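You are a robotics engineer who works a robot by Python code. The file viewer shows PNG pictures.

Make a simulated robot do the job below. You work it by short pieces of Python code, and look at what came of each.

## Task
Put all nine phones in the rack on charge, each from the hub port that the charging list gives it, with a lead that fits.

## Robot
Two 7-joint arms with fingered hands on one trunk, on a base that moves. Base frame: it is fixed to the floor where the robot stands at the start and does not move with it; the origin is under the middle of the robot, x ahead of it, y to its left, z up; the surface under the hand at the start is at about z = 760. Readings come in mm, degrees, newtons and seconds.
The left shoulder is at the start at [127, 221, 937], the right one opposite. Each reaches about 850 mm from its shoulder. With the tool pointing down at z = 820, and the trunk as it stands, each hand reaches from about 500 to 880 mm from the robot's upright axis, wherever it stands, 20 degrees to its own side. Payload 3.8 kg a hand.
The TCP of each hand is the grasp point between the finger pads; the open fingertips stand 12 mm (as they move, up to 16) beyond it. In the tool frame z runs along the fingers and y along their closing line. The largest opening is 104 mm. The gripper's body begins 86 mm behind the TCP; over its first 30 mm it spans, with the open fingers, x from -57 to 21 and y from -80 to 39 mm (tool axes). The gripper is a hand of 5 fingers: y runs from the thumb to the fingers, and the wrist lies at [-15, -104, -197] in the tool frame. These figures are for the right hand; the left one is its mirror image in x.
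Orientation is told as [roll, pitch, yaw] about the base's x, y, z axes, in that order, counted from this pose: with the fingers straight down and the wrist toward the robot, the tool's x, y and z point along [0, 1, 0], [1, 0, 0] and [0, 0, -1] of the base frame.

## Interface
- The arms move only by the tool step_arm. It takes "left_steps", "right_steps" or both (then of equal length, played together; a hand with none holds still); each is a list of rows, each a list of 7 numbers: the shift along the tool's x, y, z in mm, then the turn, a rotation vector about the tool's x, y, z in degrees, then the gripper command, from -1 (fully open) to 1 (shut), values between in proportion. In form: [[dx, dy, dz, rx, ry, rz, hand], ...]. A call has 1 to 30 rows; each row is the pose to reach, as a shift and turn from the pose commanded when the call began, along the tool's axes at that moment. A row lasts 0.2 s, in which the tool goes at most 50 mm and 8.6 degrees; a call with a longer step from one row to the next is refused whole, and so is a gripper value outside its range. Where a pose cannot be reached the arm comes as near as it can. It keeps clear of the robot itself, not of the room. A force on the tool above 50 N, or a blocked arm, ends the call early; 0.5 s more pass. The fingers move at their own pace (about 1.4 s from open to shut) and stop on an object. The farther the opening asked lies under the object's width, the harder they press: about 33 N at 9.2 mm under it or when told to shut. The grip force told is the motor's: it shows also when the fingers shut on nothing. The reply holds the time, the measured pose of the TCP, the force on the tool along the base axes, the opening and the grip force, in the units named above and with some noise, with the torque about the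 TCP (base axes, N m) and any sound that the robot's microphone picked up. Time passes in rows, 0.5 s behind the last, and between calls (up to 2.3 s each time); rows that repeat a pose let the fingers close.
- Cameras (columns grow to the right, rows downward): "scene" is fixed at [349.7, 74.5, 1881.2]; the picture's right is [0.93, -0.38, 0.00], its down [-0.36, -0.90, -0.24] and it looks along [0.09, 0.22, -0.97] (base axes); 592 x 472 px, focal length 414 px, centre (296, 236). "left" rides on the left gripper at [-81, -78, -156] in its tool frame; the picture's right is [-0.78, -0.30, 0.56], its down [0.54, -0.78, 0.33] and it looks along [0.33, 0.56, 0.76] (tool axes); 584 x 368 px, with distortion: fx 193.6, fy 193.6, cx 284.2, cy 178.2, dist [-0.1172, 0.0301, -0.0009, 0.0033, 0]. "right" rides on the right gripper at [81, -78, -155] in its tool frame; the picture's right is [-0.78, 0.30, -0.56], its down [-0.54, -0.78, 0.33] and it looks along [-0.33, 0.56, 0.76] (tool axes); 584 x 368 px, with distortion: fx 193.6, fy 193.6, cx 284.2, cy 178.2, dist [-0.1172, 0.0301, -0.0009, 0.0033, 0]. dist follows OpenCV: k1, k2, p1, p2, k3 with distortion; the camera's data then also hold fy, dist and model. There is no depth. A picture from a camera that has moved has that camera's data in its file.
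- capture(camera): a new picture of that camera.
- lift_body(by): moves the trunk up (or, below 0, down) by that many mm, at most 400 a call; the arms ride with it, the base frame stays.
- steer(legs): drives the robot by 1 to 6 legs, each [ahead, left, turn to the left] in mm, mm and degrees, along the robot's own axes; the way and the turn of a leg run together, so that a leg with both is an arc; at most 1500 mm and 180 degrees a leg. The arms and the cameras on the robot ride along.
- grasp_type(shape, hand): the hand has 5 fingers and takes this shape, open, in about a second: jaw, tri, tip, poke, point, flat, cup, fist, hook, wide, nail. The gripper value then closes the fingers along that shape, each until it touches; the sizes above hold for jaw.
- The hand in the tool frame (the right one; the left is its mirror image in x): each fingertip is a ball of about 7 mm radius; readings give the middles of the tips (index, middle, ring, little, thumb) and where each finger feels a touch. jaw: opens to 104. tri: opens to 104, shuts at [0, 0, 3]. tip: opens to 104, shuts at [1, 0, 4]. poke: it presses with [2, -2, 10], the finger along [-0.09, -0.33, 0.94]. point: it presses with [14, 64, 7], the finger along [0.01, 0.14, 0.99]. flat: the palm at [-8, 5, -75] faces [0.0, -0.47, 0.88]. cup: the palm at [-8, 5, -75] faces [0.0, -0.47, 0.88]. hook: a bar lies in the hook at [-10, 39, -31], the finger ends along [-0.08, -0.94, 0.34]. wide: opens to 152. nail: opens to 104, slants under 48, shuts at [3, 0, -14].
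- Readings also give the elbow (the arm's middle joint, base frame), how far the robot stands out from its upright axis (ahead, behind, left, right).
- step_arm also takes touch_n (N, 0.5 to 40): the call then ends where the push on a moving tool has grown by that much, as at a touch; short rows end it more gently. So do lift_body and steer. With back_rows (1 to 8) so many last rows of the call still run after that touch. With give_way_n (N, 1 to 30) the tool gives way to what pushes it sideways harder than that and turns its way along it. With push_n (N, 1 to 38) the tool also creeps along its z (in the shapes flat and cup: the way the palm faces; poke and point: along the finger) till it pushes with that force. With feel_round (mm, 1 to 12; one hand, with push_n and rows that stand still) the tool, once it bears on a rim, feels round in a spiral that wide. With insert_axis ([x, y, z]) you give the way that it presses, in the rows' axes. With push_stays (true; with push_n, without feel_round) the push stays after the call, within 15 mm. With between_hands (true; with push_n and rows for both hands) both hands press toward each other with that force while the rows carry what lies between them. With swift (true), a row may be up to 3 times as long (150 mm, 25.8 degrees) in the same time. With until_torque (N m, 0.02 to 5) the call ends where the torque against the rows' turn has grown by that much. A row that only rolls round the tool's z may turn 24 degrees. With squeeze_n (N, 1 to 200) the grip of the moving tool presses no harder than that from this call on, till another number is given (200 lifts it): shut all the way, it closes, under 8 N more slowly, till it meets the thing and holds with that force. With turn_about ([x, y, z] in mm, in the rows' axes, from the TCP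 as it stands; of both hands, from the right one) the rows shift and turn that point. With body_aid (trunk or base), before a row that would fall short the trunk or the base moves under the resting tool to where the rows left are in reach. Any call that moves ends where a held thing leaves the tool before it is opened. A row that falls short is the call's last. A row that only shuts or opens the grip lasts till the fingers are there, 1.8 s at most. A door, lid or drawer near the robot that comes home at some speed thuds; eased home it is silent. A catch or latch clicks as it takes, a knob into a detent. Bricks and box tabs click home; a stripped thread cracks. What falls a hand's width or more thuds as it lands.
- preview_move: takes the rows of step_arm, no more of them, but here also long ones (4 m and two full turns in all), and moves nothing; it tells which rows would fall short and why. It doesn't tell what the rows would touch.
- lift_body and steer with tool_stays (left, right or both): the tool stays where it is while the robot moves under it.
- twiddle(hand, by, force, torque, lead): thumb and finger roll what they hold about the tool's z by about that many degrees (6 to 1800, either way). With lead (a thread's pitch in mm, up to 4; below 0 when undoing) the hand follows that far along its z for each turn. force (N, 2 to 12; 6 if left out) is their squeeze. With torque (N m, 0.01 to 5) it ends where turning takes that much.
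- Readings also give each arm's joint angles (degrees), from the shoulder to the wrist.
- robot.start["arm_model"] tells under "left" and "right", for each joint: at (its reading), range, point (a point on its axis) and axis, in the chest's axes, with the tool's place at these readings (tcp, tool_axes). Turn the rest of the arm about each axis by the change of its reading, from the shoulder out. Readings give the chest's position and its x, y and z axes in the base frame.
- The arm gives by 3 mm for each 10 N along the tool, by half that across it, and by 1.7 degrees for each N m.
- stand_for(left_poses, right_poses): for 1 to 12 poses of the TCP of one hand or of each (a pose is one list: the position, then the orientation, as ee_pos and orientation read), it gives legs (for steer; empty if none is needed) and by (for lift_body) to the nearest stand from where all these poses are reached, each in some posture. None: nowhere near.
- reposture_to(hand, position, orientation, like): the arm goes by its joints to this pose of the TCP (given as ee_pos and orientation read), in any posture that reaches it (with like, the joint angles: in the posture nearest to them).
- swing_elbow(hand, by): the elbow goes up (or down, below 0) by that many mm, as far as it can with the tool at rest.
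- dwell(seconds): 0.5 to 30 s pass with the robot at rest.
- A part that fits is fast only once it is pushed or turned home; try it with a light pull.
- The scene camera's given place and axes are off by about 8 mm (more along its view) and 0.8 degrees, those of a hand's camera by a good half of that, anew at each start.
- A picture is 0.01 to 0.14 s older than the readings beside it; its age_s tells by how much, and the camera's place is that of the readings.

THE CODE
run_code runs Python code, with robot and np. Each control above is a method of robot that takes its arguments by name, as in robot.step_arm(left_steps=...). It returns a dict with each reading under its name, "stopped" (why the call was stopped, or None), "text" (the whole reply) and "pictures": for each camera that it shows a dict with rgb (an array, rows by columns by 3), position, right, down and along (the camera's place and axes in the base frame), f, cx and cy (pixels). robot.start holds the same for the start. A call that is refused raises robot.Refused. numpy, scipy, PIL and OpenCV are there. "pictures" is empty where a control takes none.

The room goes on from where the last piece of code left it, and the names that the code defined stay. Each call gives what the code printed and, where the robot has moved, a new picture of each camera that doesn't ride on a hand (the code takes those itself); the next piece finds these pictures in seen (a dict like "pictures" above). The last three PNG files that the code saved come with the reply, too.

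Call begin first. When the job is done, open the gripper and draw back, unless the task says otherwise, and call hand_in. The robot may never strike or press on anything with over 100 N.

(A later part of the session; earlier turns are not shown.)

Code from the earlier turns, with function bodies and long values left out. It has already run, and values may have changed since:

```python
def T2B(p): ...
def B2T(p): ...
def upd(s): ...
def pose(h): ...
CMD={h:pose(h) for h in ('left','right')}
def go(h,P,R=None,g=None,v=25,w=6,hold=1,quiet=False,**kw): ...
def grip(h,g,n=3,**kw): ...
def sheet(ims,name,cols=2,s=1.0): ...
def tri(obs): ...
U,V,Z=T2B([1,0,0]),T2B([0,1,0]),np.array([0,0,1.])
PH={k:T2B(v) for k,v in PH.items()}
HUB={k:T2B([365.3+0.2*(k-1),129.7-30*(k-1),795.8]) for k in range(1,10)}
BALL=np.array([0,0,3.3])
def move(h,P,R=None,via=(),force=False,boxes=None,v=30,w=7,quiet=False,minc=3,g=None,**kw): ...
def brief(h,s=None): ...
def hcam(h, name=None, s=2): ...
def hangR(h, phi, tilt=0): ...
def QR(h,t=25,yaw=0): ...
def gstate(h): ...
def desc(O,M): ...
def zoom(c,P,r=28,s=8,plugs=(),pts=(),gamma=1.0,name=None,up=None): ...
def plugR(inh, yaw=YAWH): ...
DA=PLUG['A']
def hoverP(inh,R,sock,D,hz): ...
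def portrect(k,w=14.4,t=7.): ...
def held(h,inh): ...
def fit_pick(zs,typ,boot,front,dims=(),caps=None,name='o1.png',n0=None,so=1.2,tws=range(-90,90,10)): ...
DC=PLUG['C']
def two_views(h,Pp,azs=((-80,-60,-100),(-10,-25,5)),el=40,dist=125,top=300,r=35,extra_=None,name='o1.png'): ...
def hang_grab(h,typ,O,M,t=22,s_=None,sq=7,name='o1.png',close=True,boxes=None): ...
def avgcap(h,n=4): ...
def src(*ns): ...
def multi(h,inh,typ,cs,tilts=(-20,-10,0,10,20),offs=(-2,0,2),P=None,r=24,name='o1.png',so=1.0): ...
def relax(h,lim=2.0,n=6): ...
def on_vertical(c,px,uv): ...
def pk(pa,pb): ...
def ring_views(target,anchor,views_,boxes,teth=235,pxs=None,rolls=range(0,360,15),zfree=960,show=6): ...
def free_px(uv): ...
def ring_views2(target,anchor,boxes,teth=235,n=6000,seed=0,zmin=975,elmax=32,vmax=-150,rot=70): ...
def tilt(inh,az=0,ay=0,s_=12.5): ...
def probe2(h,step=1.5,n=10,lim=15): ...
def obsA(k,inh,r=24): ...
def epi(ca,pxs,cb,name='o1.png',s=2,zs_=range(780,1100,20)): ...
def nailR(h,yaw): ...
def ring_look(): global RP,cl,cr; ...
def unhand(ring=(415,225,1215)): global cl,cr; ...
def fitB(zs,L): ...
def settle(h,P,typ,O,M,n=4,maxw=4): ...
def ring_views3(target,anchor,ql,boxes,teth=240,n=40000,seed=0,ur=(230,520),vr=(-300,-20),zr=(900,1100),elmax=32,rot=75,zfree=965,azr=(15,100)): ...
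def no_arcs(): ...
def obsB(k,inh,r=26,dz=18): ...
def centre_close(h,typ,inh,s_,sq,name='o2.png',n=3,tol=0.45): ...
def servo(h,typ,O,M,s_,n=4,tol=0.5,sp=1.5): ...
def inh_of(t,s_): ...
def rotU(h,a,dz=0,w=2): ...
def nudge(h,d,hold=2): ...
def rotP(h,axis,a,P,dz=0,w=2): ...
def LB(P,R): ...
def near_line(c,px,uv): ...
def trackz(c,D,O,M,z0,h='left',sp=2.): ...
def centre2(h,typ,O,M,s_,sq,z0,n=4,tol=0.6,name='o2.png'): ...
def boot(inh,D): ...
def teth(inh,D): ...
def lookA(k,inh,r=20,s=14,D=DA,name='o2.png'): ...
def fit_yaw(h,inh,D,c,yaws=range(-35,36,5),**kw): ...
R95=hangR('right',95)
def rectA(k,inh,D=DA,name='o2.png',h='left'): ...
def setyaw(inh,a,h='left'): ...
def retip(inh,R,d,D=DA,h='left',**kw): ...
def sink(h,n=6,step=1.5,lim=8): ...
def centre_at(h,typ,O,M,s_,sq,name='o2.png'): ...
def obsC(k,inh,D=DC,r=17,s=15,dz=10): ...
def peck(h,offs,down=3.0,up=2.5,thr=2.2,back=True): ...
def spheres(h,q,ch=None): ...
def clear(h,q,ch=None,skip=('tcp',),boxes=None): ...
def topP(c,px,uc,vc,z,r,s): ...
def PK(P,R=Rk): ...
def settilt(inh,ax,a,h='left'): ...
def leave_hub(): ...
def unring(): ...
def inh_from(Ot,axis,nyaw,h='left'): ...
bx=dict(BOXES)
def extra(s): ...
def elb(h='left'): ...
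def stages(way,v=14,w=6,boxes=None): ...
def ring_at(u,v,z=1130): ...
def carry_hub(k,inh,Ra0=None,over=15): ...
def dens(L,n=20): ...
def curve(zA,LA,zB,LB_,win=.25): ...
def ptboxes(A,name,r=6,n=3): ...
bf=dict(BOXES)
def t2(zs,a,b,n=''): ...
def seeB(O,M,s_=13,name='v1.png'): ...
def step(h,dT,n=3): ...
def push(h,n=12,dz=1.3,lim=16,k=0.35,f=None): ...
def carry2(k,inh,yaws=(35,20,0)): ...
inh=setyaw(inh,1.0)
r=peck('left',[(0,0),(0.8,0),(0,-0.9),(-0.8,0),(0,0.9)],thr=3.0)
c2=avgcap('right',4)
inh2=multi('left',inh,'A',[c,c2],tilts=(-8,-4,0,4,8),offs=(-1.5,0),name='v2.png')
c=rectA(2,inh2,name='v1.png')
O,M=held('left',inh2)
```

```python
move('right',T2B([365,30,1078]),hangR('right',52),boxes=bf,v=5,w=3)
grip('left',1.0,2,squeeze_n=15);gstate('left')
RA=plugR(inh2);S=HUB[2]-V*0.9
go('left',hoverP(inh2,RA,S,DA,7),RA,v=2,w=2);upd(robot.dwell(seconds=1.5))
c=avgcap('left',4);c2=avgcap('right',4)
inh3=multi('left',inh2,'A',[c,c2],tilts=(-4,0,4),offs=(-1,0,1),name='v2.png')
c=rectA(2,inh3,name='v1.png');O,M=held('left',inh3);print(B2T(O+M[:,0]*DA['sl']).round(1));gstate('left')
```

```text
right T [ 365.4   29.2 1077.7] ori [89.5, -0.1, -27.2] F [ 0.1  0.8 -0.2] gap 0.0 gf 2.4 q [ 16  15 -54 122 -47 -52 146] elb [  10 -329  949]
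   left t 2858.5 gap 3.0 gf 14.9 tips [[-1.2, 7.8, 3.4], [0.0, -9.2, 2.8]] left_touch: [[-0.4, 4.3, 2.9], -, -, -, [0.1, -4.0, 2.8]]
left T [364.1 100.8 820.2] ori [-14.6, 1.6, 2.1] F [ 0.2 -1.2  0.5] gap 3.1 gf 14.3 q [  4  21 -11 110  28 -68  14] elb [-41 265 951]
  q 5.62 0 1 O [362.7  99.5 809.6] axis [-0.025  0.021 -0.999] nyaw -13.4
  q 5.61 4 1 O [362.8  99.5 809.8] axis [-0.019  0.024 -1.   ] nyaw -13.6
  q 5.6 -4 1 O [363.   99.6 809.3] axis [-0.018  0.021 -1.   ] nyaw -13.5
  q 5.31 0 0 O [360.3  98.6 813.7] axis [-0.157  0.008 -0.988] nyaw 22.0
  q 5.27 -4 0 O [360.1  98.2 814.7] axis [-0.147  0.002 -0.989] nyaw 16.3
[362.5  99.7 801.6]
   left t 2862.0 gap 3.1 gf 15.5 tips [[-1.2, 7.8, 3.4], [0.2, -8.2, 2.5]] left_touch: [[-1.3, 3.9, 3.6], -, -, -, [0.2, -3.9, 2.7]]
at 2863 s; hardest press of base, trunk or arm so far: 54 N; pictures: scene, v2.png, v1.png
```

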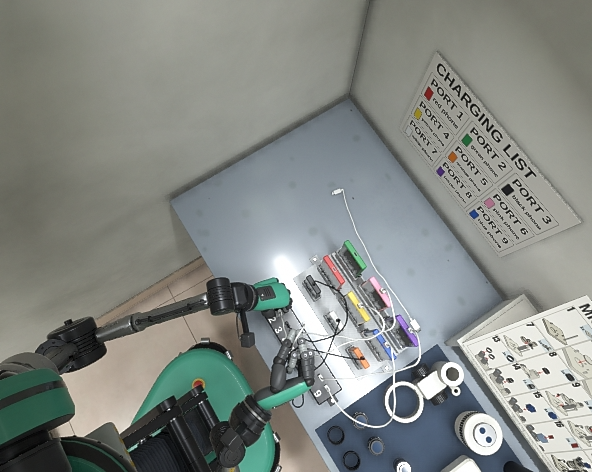

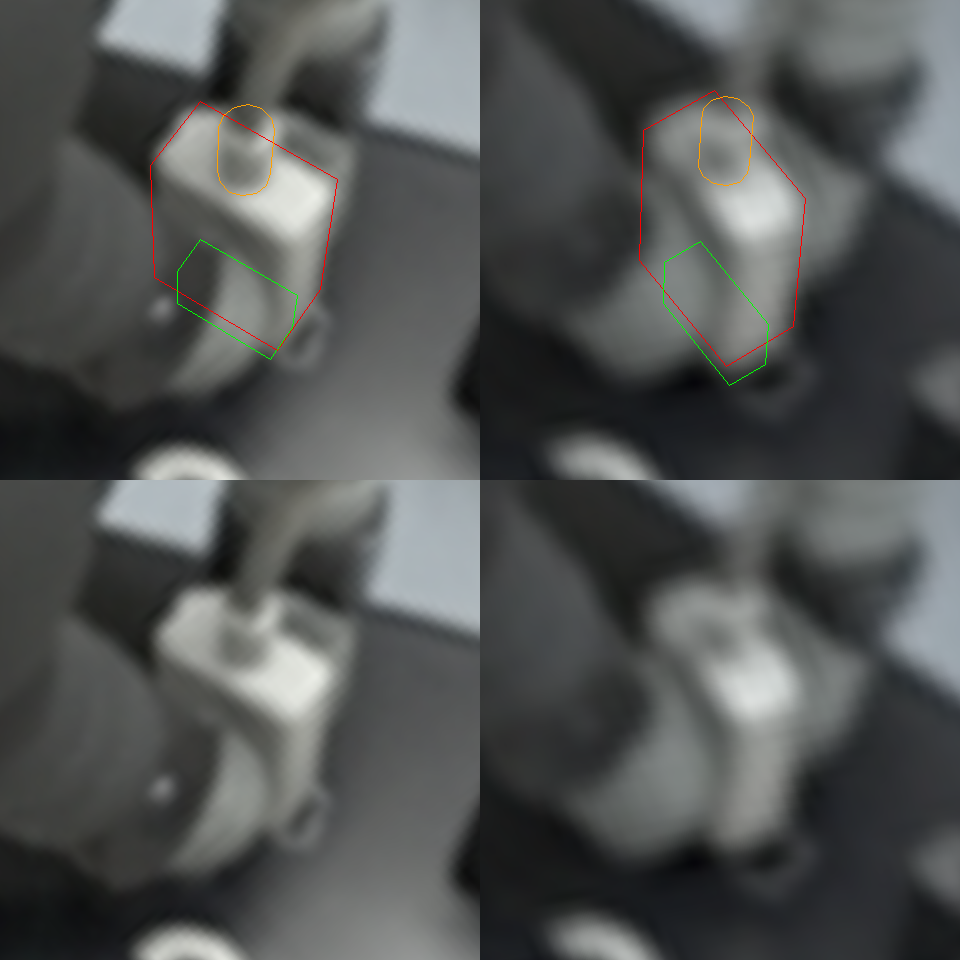

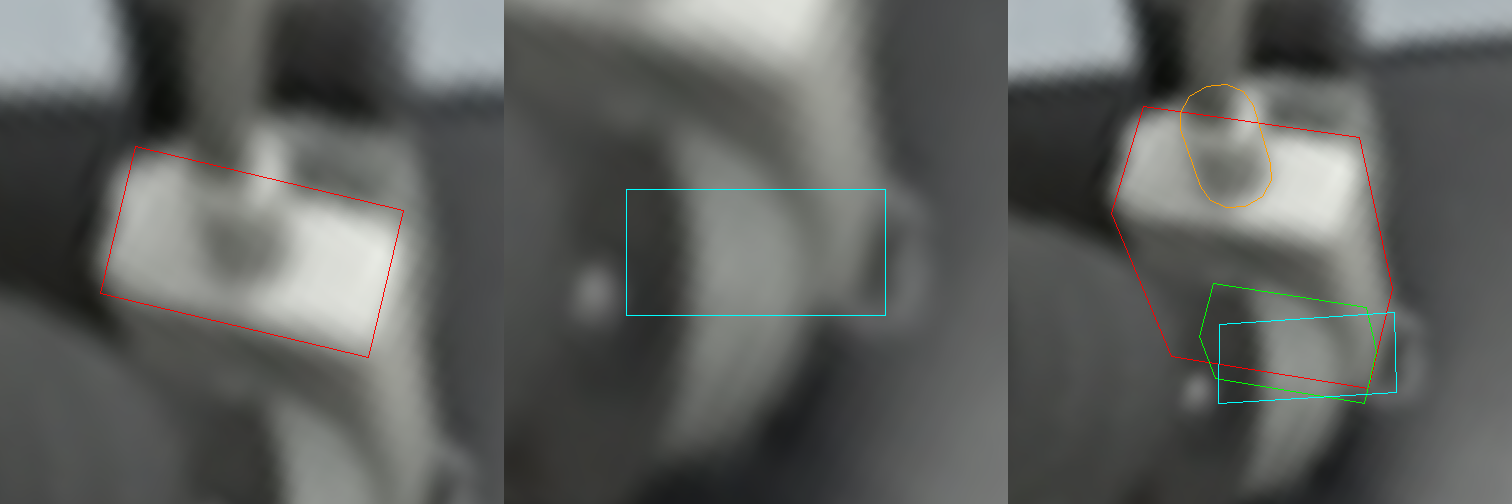

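```python
inh=inh3;RA=plugR(inh);S=HUB[2]+T2B([-0.3,-1.3,0])
go('left',hoverP(inh,RA,S,DA,4),RA,v=2,w=2);upd(robot.dwell(seconds=1.0))
c=avgcap('left',4);c2=avgcap('right',4)
inh3=multi('left',inh,'A',[c,c2],tilts=(0,),offs=(-1,0,1),name='v2.png')
c=rectA(2,inh3,name='v1.png');O,M=held('left',inh3);print(B2T(O+M[:,0]*DA['sl']).round(1));gstate('left')
```

```text
left T [364.   99.6 818.1] ori [-15.7, 0.0, 16.3] F [-0.3  0.2  0.3] gap 3.3 gf 15.1 q [  0  15 -10 114  13 -66  27] elb [-60 236 942]
  q 5.53 0 -1 O [362.6  96.6 806.5] axis [-0.056 -0.043 -0.997] nyaw -0.0
  q 5.4 0 1 O [365.   97.9 805.6] axis [ 0.025 -0.015 -1.   ] nyaw -0.3
  q 5.4 0 0 O [365.2  98.  805.5] axis [ 0.032 -0.01  -0.999] nyaw -0.9
[362.1  96.3 798.6]
   left t 2865.5 gap 3.6 gf 15.3 tips [[-2.4, 8.3, 3.9], [-0.6, -9.2, 1.5]] left_touch: [[-2.2, 4.1, 3.9], -, -, -, [-1.0, -3.8, 3.3]]
at 2865 s; hardest press of base, trunk or arm so far: 54 N; pictures: scene, v2.png, v1.png
```

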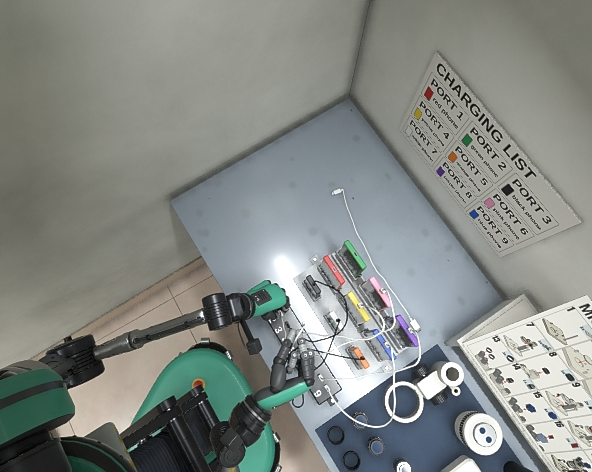

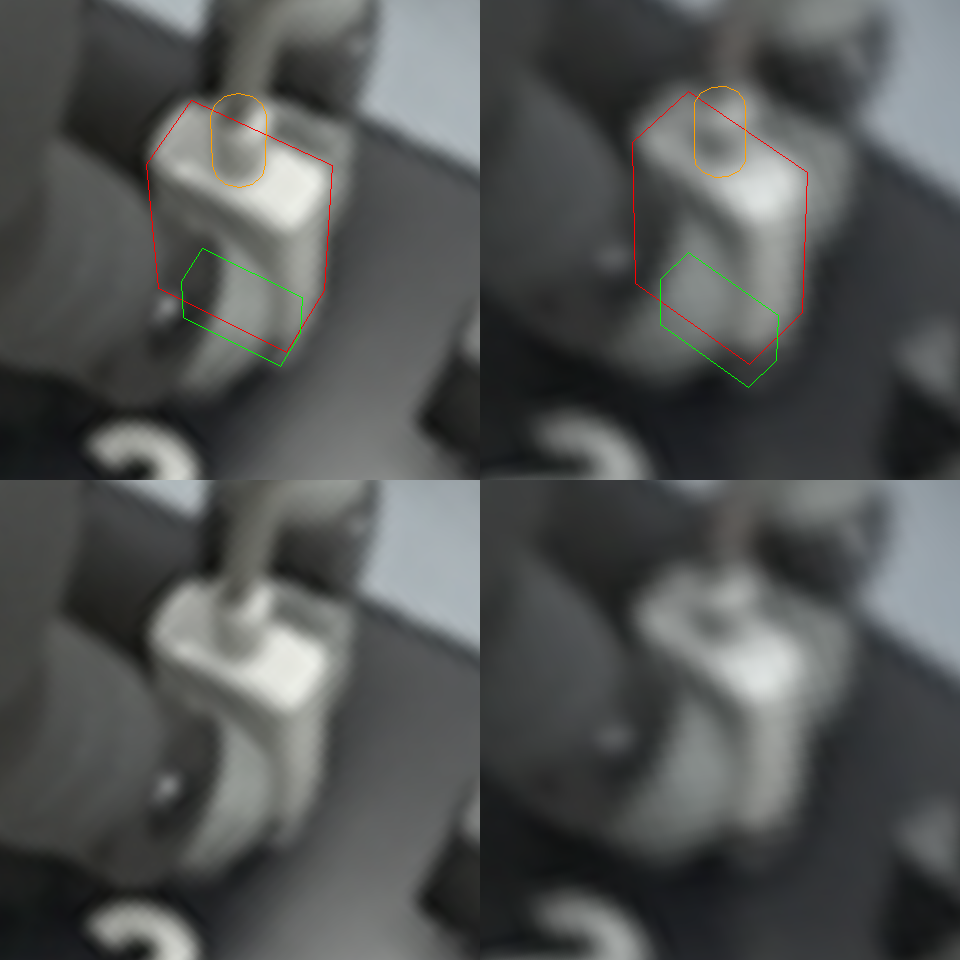

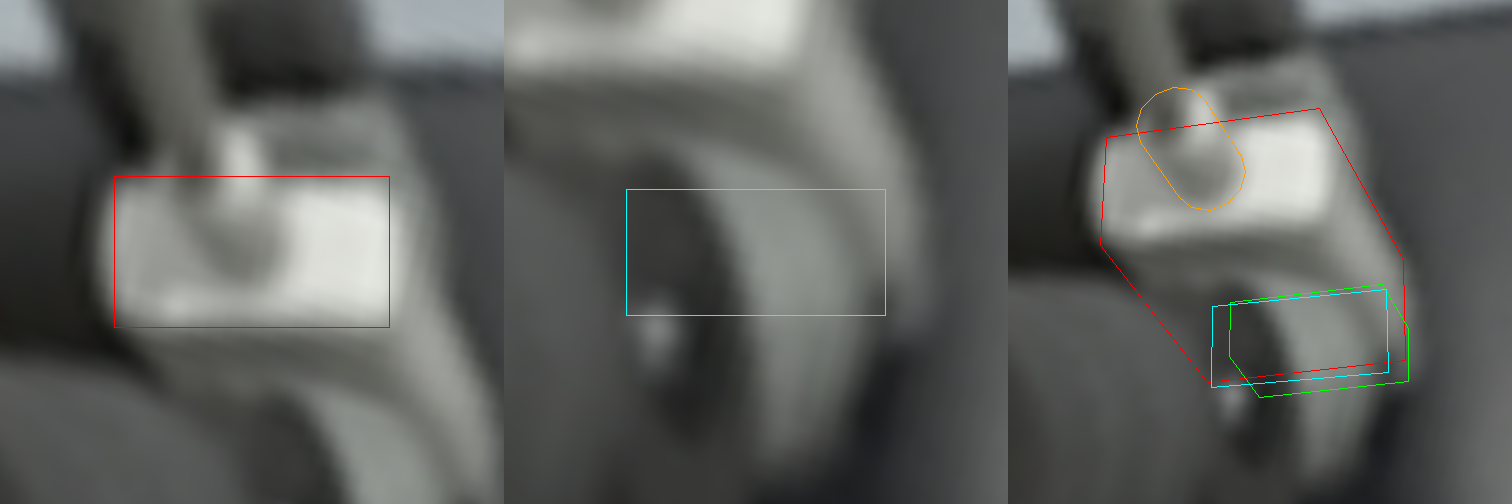

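```python
go('left',CMD['left'][0]+T2B([2.0,1.0,0]),v=1,quiet=True)
s=go('left',CMD['left'][0]-Z*10,v=0.8,touch_n=3);p,R=pose('left');print('ball',B2T(p+R@BALL).round(1))
for k in range(2): step('left',[0,0,-1.3])
gstate('left')
```

```text
>> stopped in row 8 (left hand): touch
left T [366.2 101.7 816. ] ori [-15.7, 0.0, 16.3] F [2.1 0.6 1.6] gap 3.0 gf 15.6 q [  0  15 -10 113  13 -66  27] elb [-56 235 942]
ball [366.3 100.8 812.8]
   [ 0.   0.  -1.3] ball [366.2 100.5 812.7] F [0.4 0.6 1.6] tips [-2.1  6.4  3.3] [-1.3 -9.9  3.1]
   [ 0.   0.  -1.3] ball [366.1 100.3 812.4] F [0.7 1.4 4.2] tips [-2.1  6.4  3.3] [-1.3 -9.9  3.1]
   left t 2870.0 gap 3.0 gf 15.1 tips [[-2.1, 6.4, 3.3], [-1.3, -9.9, 3.1]] left_touch: [[-1.9, 2.3, 4.1], -, -, -, [-1.8, -5.1, 3.4]]
at 2870 s; hardest press of base, trunk or arm so far: 54 N; pictures: scene
```

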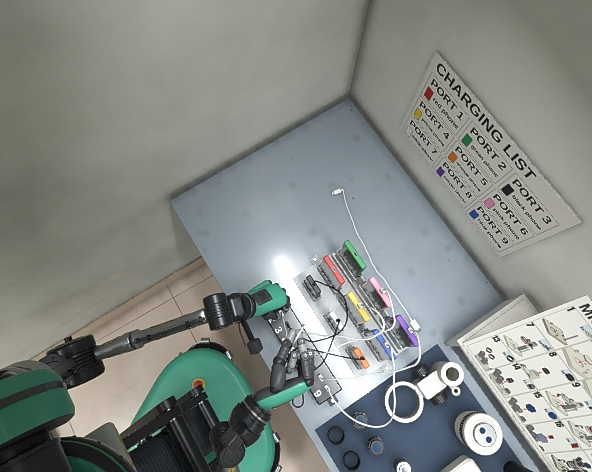

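```python
c=rectA(2,inh,name='v1.png');c2=avgcap('right',4);O,M=held('left',inh)
sheet([zoom(c2,O-M[:,0]*5,24,12,[(DA,O,M)],[portrect(2)],gamma=.8),zoom(c2,O-M[:,0]*5,24,12,gamma=.6)],'v2.png');print(B2T(O+M[:,0]*DA['sl']).round(1))
```

```text
[365.3  99.5 797.1]
at 2870 s; hardest press of base, trunk or arm so far: 54 N; pictures: v1.png, v2.png
```

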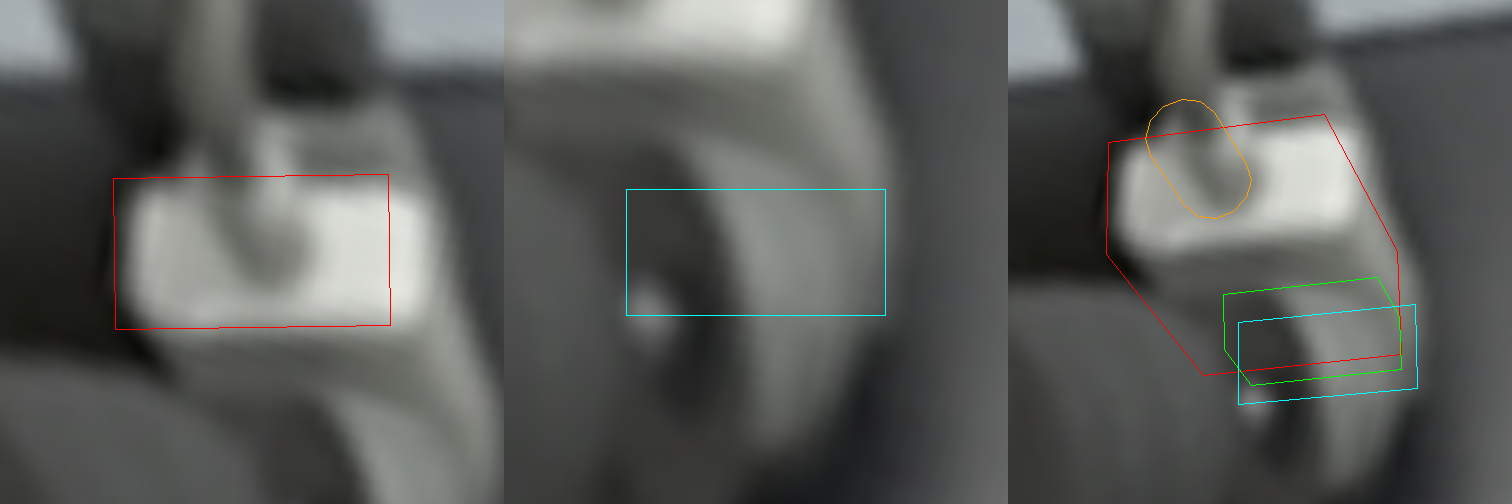

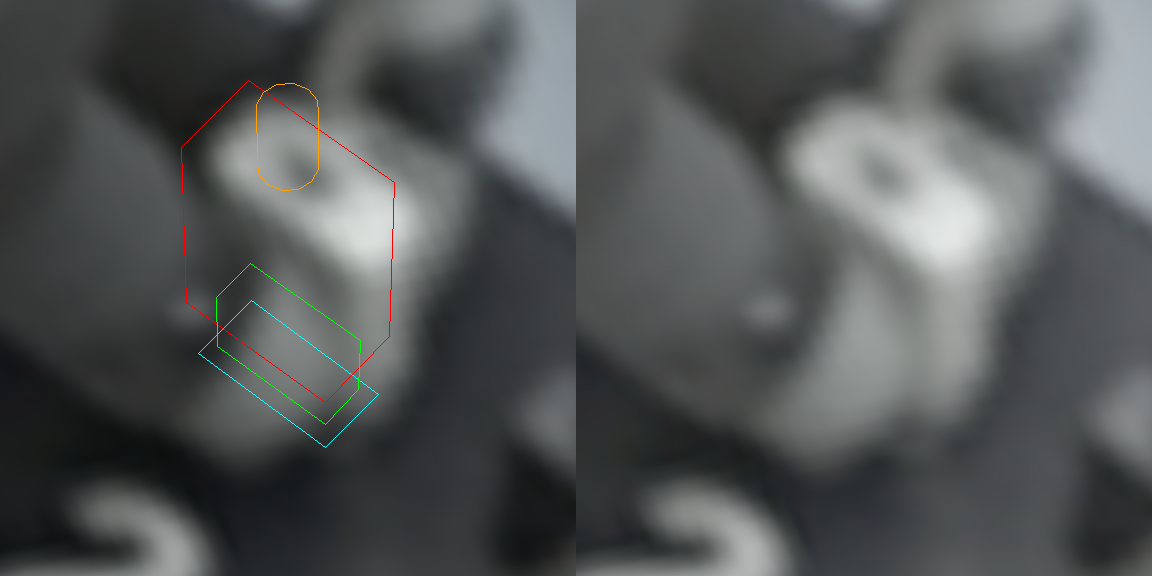

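```python
grip('left',1.0,1,squeeze_n=16)
r=push('left',5,1.3,9,f=step.f);print(r)
```

```text
[ 0.3  0.5 -1.3] ball [364.9  99.5 810.8] F [-0.3  1.5  6.1] tips [-2.1  6.4  3.3] [ -1.8 -10.2   2.7]
   [-0.   0.5 -1.3] ball [366.6  99.4 809.4] F [-0.2  0.4  6.1] tips [-2.1  6.4  3.3] [ -1.8 -10.2   2.7]
   [-0.   0.  -1.3] ball [367.  100.9 809.5] F [-0.1  0.8  7.7] tips [-2.1  6.4  3.3] [ -1.8 -10.2   2.7]
   [-0.   0.3 -1.3] ball [367.2 100.8 809. ] F [-0.5  0.4  9.8] tips [-2.1  6.4  3.3] [ -1.8 -10.2   2.7]
False
at 2873 s; hardest press of base, trunk or arm so far: 54 N; pictures: scene
```

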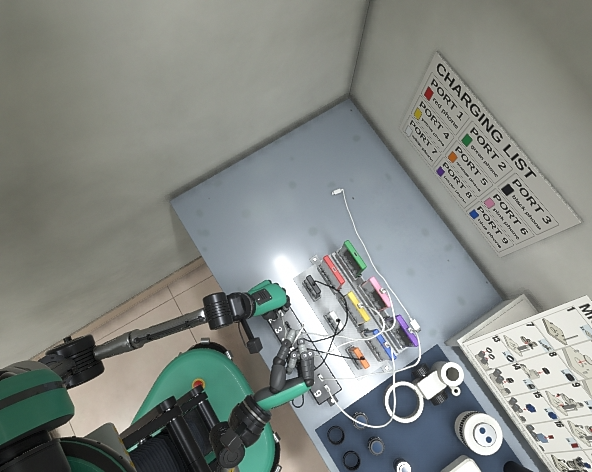

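```python
r=push('left',7,1.3,14.5,f=step.f);print(r);gstate('left')
c=rectA(2,inh,name='v1.png')
```

```text
[-0.   0.  -1.3] ball [366.6 101.3 807.9] F [-1.6 -0.6 10.6] tips [-2.1  6.4  3.3] [ -1.8 -10.2   2.7]
   [-0.6 -0.2 -1.3] ball [366.3 101.3 807.6] F [-0.6 -0.2 11.2] tips [-2.1  6.4  3.3] [ -1.8 -10.2   2.7]
  >> heard: snap
   [-0.2 -0.  -1.3] ball [366.1 100.8 803.8] F [-0.4 -0.2  9.6] tips [-2.1  6.4  3.3] [-2.2 -9.7  2.8]
True
   left t 2875.3 gap 4.5 gf 15.9 tips [[-2.1, 6.4, 3.3], [-2.2, -9.7, 2.8]] left_touch: [[-2.6, 2.8, 2.9], -, -, -, [-0.7, -6.4, 3.1]]
at 2875 s; hardest press of base, trunk or arm so far: 54 N; pictures: scene, v1.png
```

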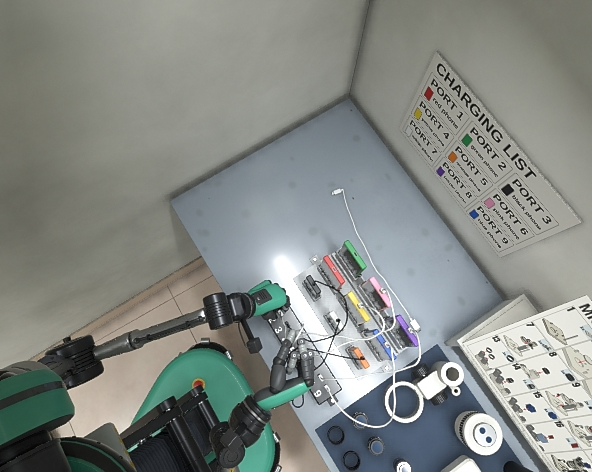

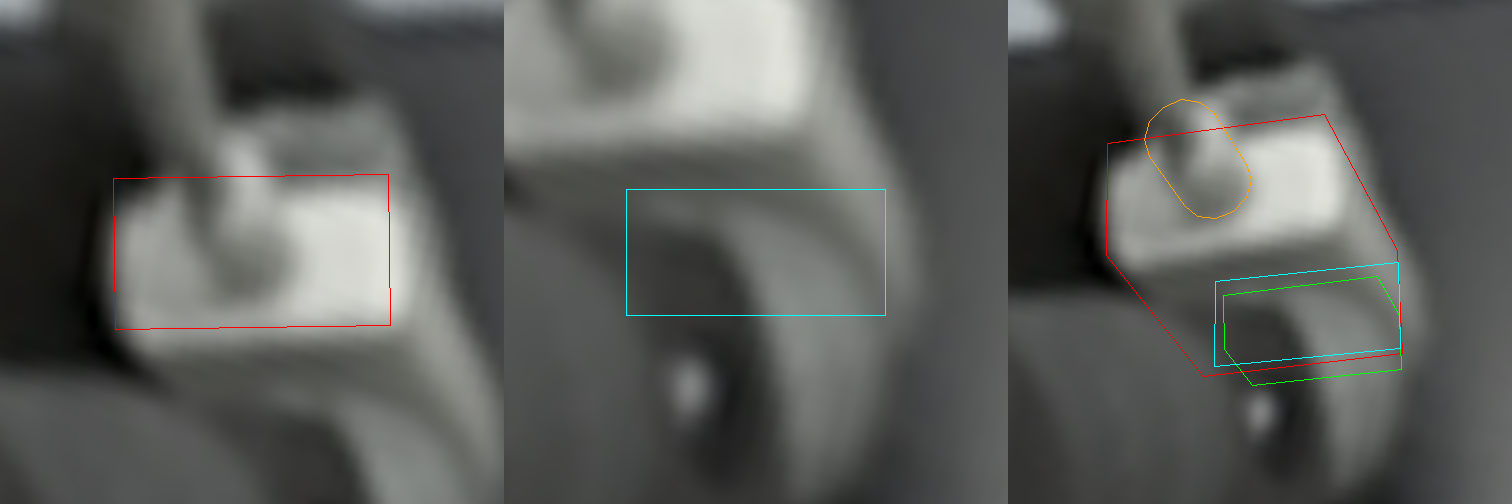

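```python
leave_hub()
move('left',T2B([372,300,1000]),QR('left',25,-15),boxes=bf)
move('right',T2B([358,145,1080]),R95,via=[(T2B([362,85,1084]),hangR('right',75))],boxes=bf,v=7,w=3)
upd(robot.dwell(seconds=2.5));c=hcam('left','v1.png');c2=hcam('right','v2.png')
```

```text
relaxed F [ 0.7 -0.7  2. ]
left T [354.4 198.4 911.6] ori [-15.7, 0.0, 16.3] F [ 0.4  0.3 -0.6] gap 16.8 gf 0.0 q [  0  25   6 123  32 -79  22] elb [-54 291 961]
left T [ 371.9  298.2 1000.2] ori [-25.1, -0.1, -4.6] F [ 0.3 -0.5  0.3] gap 16.8 gf 0.1 q [ 18  38  18 100  70 -93  -5] elb [  14  354 1016]
right T [ 359.2  145.1 1078.3] ori [89.9, 0.2, 15.6] F [ 0.9 -0.4  0.1] gap 0.0 gf 3.4 q [ 48  22 -68 103  -1 -14 138] elb [ 136 -360 1030]
at 2894 s; hardest press of base, trunk or arm so far: 54 N; pictures: scene, v1.png, v2.png
```

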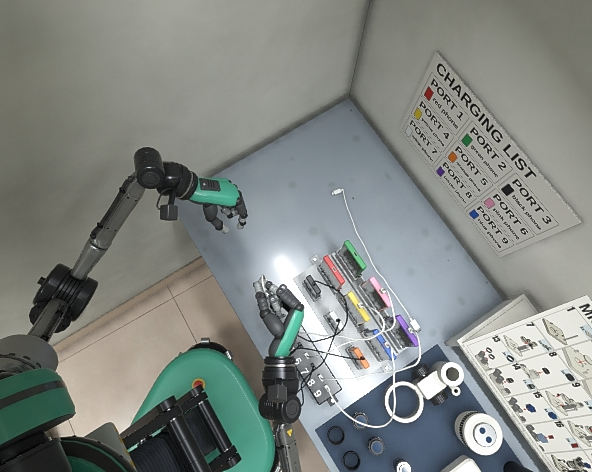

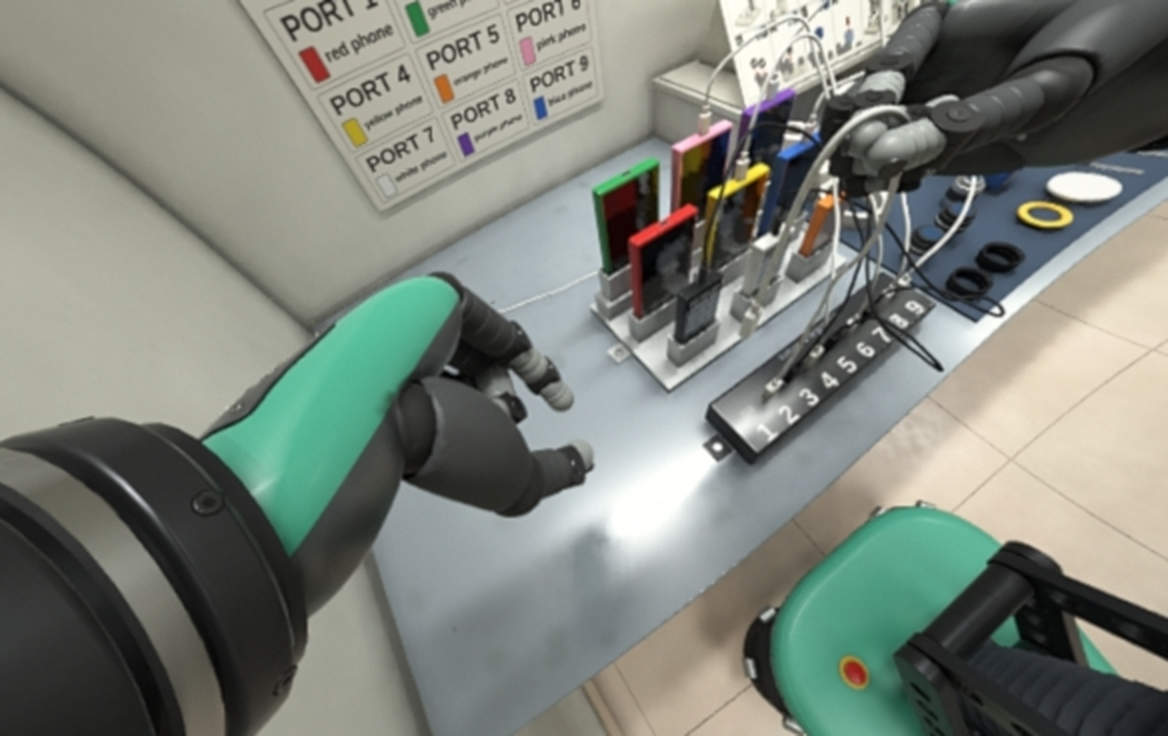

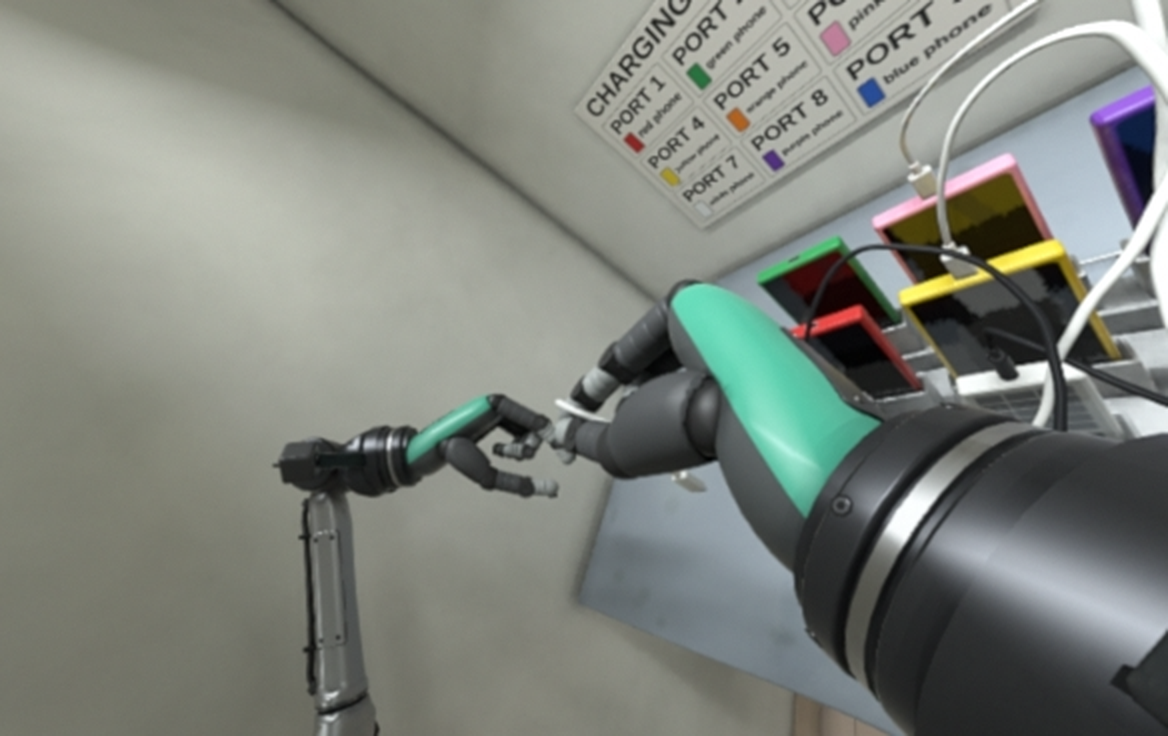

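```python
Pp,e=tri([(c,np.array([750,320])/2),(c2,np.array([688,481])/2)]);print(B2T(Pp).round(1),e)
zs=two_views('left',Pp,azs=((-70,-60,-80),(-10,-25,5)),el=35,top=130,r=32,extra_={'teth':([350,95,830],[380,150,1060]),'arc3':bx['arc3']},name='v1.png')
```

```text
[372.8 166.6 968.8] [0.6, 0.5]
   view (-70, 35, 125, (480, 120))
   view (-10, 35, 125, (390, 160))
at 2897 s; hardest press of base, trunk or arm so far: 54 N; pictures: scene, v1.png
```

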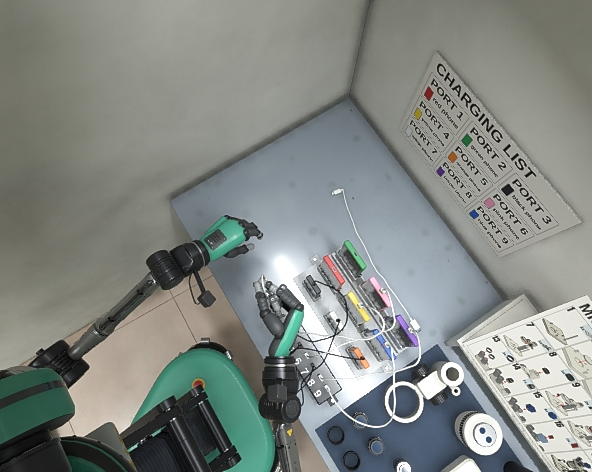

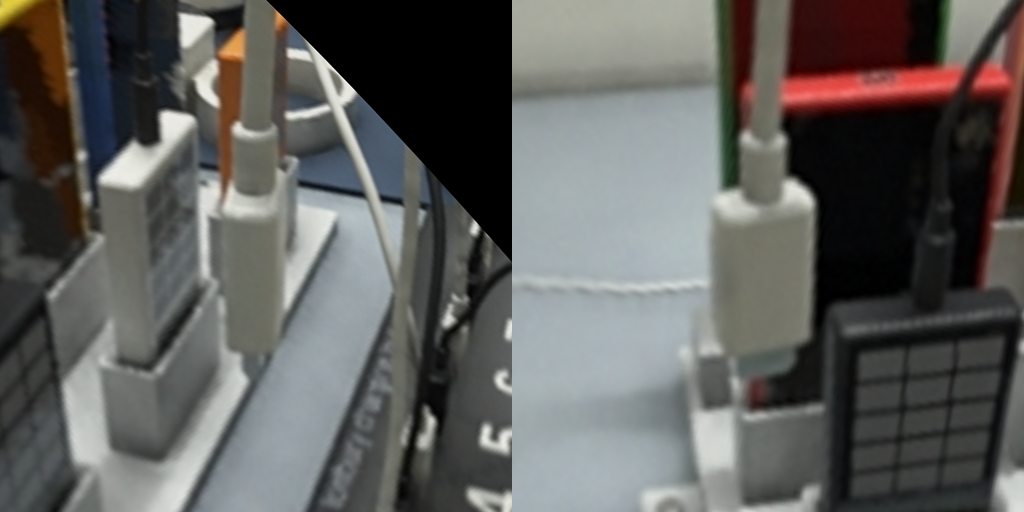

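```python
O,M=fit_pick(zs,'C',[(256,128),(252,137)],[(256,328),(252,340)],name='v1.png');z0=O[2]
inh=hang_grab('left','C',O,M,t=20,s_=12.5,close=False,name='v2.png');brief('left')
```

```text
length 29.6 model 28.5
  q [5.5, 5.45, 5.44, 5.36]
  track inl 0.52 offs [1.9 1.6] moved 1.3 [8.  1.2 0.4] {}
  plug O [369.1 169.4 960.5] axis [-0.026  0.011 -1.   ] normal yaw 8.2
  track inl 0.85 offs [0.] moved 3.7 [-0.3 -0.7 -0.1] {}
  inh [ 3.4 -0.1 15.5] ball along axis 12.6 across -0.9
left T [372.5 169.8 975.1] ori [-19.3, 1.4, 18.9] F [ 0.2  0.2 -0.1] gap 27.1 gf 0.0 q [ 12  20   4 124  30 -92  27] elb [  0 269 963]
at 2902 s; hardest press of base, trunk or arm so far: 54 N; pictures: scene, v1.png, v2.png
```

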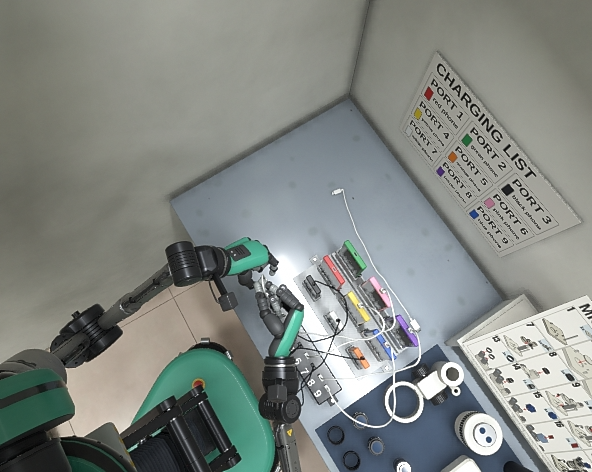

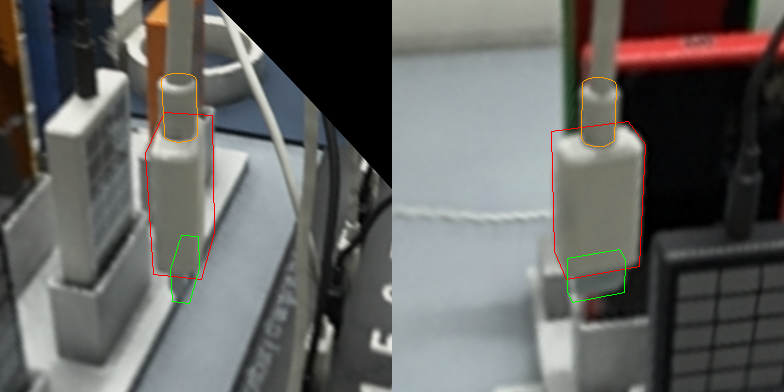

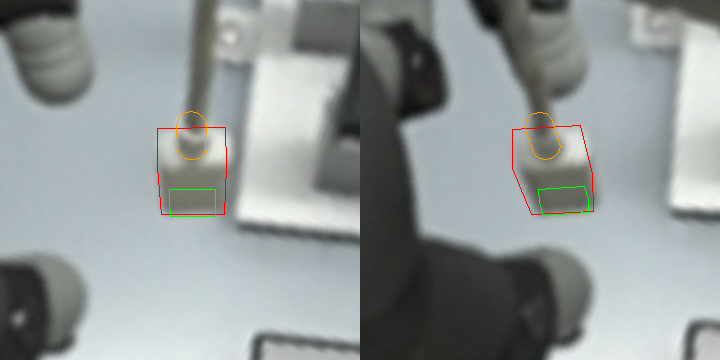

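```python
O,M=held('left',inh)
c=avgcap('left',3);O,M=trackz(c,DC,O,M,z0);p,R=pose('left');B=np.array([-0.7,-0.3,3.2])
print((M.T@(O-M[:,0]*12.5-(p+R@B))).round(1));desc(O,M)
sheet([zoom(c,O-M[:,0]*12,20,13,[(DC,O,M)],[p+R@B],up=R[:,1],gamma=.8),zoom(c,O-M[:,0]*12,20,13,up=R[:,1],gamma=1.2)],'v1.png')
```

```text
[-0.7 -0.9 -0.7]
  plug O [371.7 167.  960.5] axis [-0.006  0.003 -1.   ] normal yaw 9.0
at 2902 s; hardest press of base, trunk or arm so far: 54 N; pictures: v1.png
```

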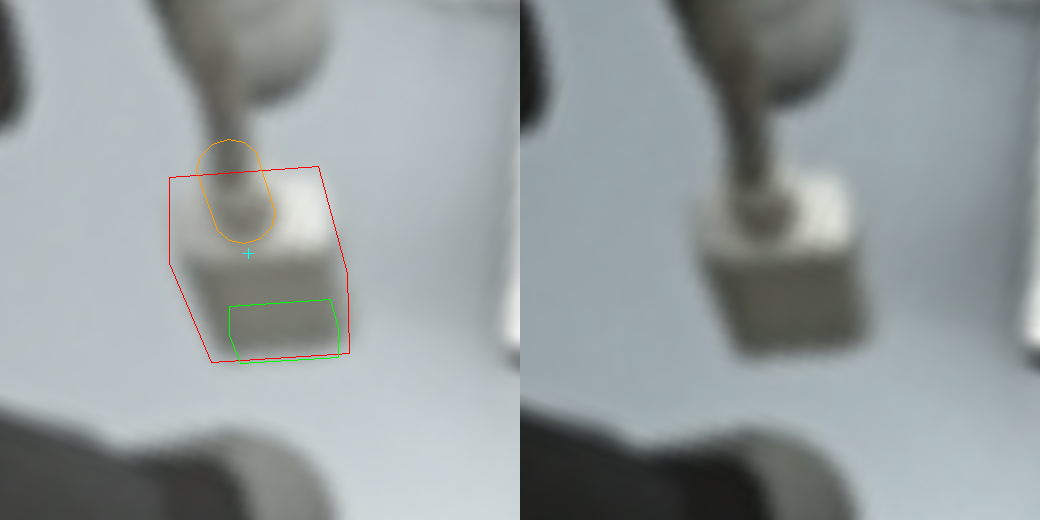

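```python
O=O-M[:,1]*0.4
inh=centre_at('left','C',O,M,12.5,12,name='v1.png')
grip('left',1.0,2,squeeze_n=16);gstate('left');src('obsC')
```

```text
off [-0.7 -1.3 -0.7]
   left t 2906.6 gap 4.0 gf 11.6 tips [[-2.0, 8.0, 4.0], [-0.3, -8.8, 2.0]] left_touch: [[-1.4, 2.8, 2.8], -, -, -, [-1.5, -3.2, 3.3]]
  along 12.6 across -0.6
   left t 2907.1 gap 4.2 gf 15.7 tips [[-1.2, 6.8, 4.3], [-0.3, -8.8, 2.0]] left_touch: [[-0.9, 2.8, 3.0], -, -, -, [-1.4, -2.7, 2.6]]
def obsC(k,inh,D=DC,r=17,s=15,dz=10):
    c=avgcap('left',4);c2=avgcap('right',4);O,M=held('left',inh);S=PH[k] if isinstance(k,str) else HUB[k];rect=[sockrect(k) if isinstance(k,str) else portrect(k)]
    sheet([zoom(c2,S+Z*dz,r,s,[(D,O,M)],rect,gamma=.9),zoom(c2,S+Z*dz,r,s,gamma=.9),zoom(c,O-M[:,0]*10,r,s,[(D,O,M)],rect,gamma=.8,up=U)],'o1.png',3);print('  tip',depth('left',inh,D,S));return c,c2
at 2907 s; hardest press of base, trunk or arm so far: 54 N; pictures: scene, v1.png
```

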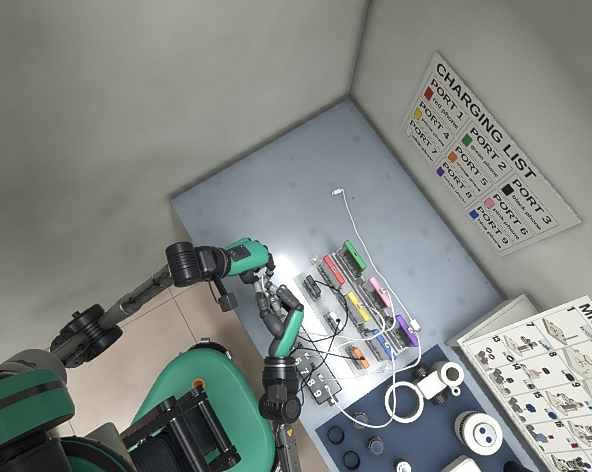

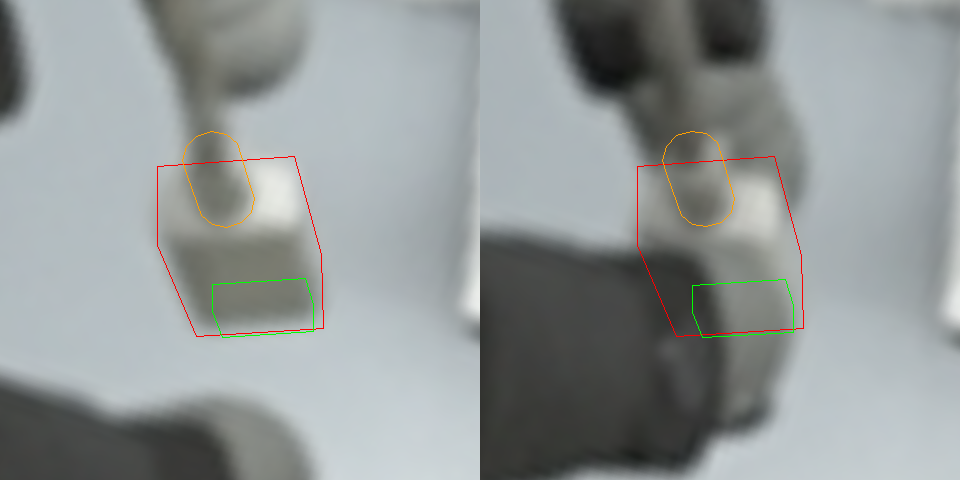

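```python
go('right',CMD['right'][0]-Z*20-V*12,v=6,quiet=True);grip('right',0.0,3)
p,R=CMD['right'];go('right',p-R[:,2]*45,v=8,touch_n=4)
c=hcam('left','v1.png');c2=hcam('right','v2.png');gstate('left')
```

```text
right T [ 362.6   85.4 1059.3] ori [89.9, 0.2, 15.5] F [-0.4  0.3 -0.4] gap 51.1 gf 0.1 q [ 44  31 -66 107   1  -8 138] elb [ 113 -404 1035]
   left t 2912.1 gap 3.1 gf 16.0 tips [[-0.8, 7.0, 3.3], [-0.1, -7.6, 3.4]] left_touch: [[-0.6, 2.9, 2.5], -, -, -, [-0.5, -2.9, 3.6]]
at 2912 s; hardest press of base, trunk or arm so far: 54 N; pictures: scene, v1.png, v2.png
```

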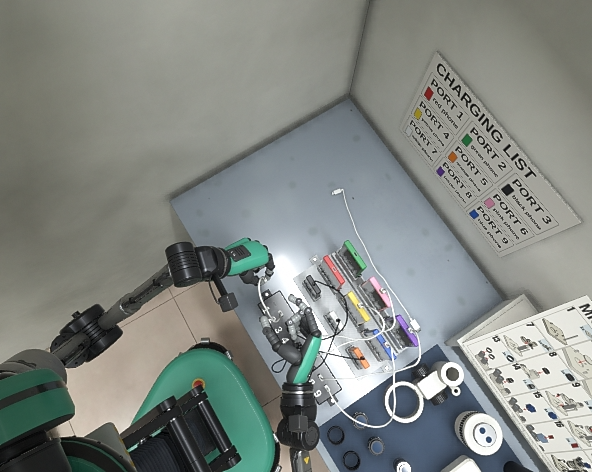

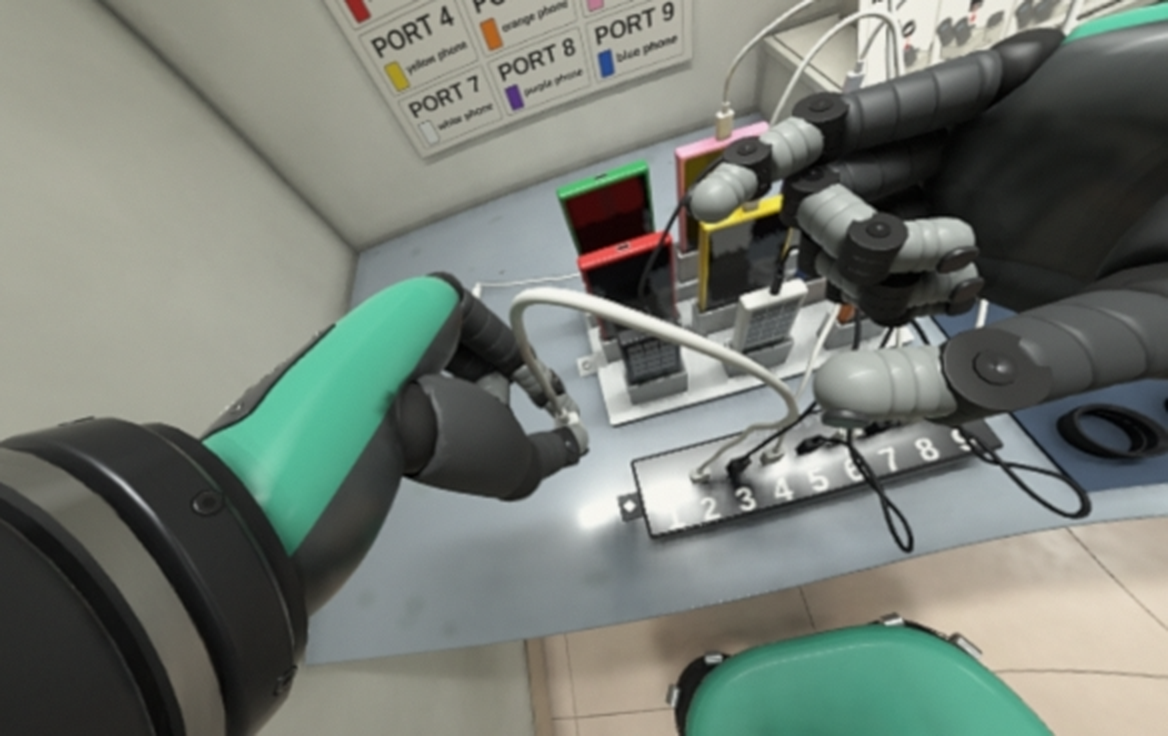

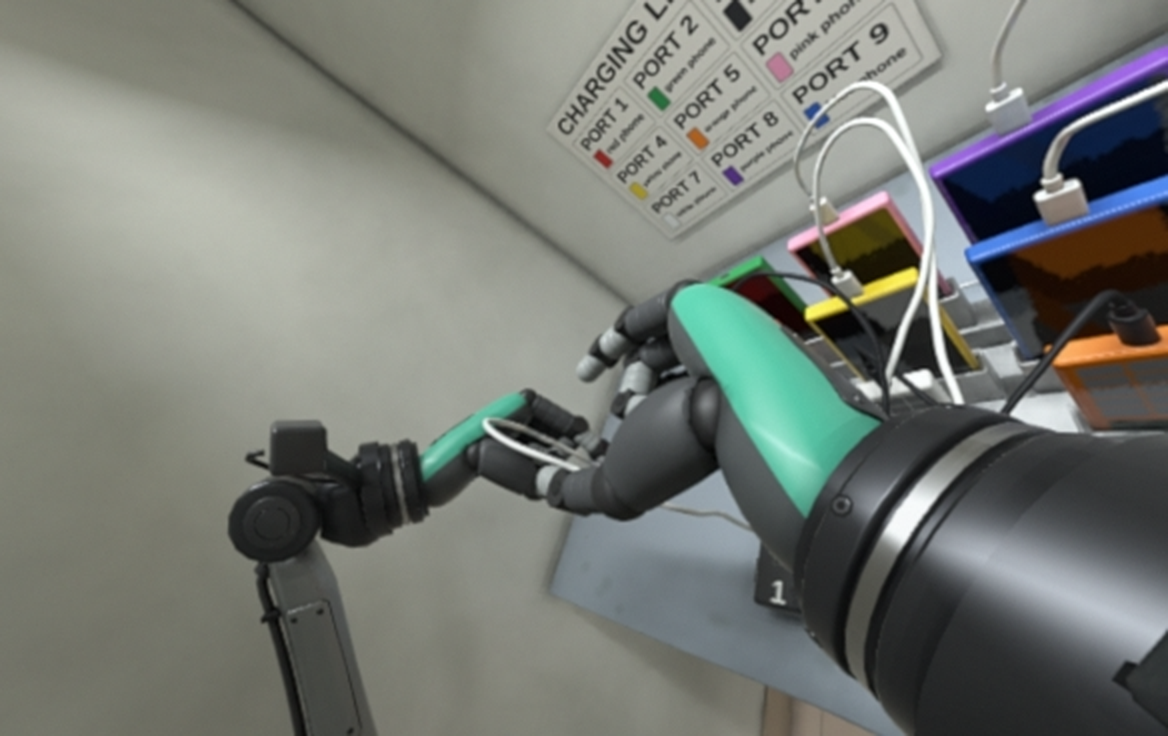

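```python
move('right',T2B([390,-60,1170]),hangR('right',75),via=[(T2B([360,40,1090]),R95)],boxes=bf,v=12)
inhC=inh;RC=plugR(inhC)
Ph=hoverP(inhC,RC,PH['green'],DC,14)
s=move('left',Ph,RC,via=[(T2B([440,185,1010]),RC),(Ph+V*50+Z*15,RC)],boxes=bf,v=10);gstate('left')
c=hcam('left','v1.png')
```

```text
right T [ 392.8  -59.7 1172.3] ori [89.6, 0.3, -4.1] F [-0.5 -1.  -0.7] gap 51.1 gf 0.0 q [ 45  54 -51 130   5 -28 149] elb [  70 -500 1096]
left T [577.6 112.6 987.8] ori [-19.5, 1.1, 9.8] F [-0.3 -0.  -0.3] gap 3.4 gf 15.9 q [ 53  13 -13  68  32 -76  15] elb [ 166  227 1062]
   left t 2921.9 gap 3.4 gf 15.9 tips [[-0.6, 7.9, 3.9], [-0.3, -8.2, 1.7]] left_touch: [[-1.5, 3.6, 3.2], -, -, -, [-1.1, -2.6, 3.4]]
at 2922 s; hardest press of base, trunk or arm so far: 54 N; pictures: scene, v1.png
```

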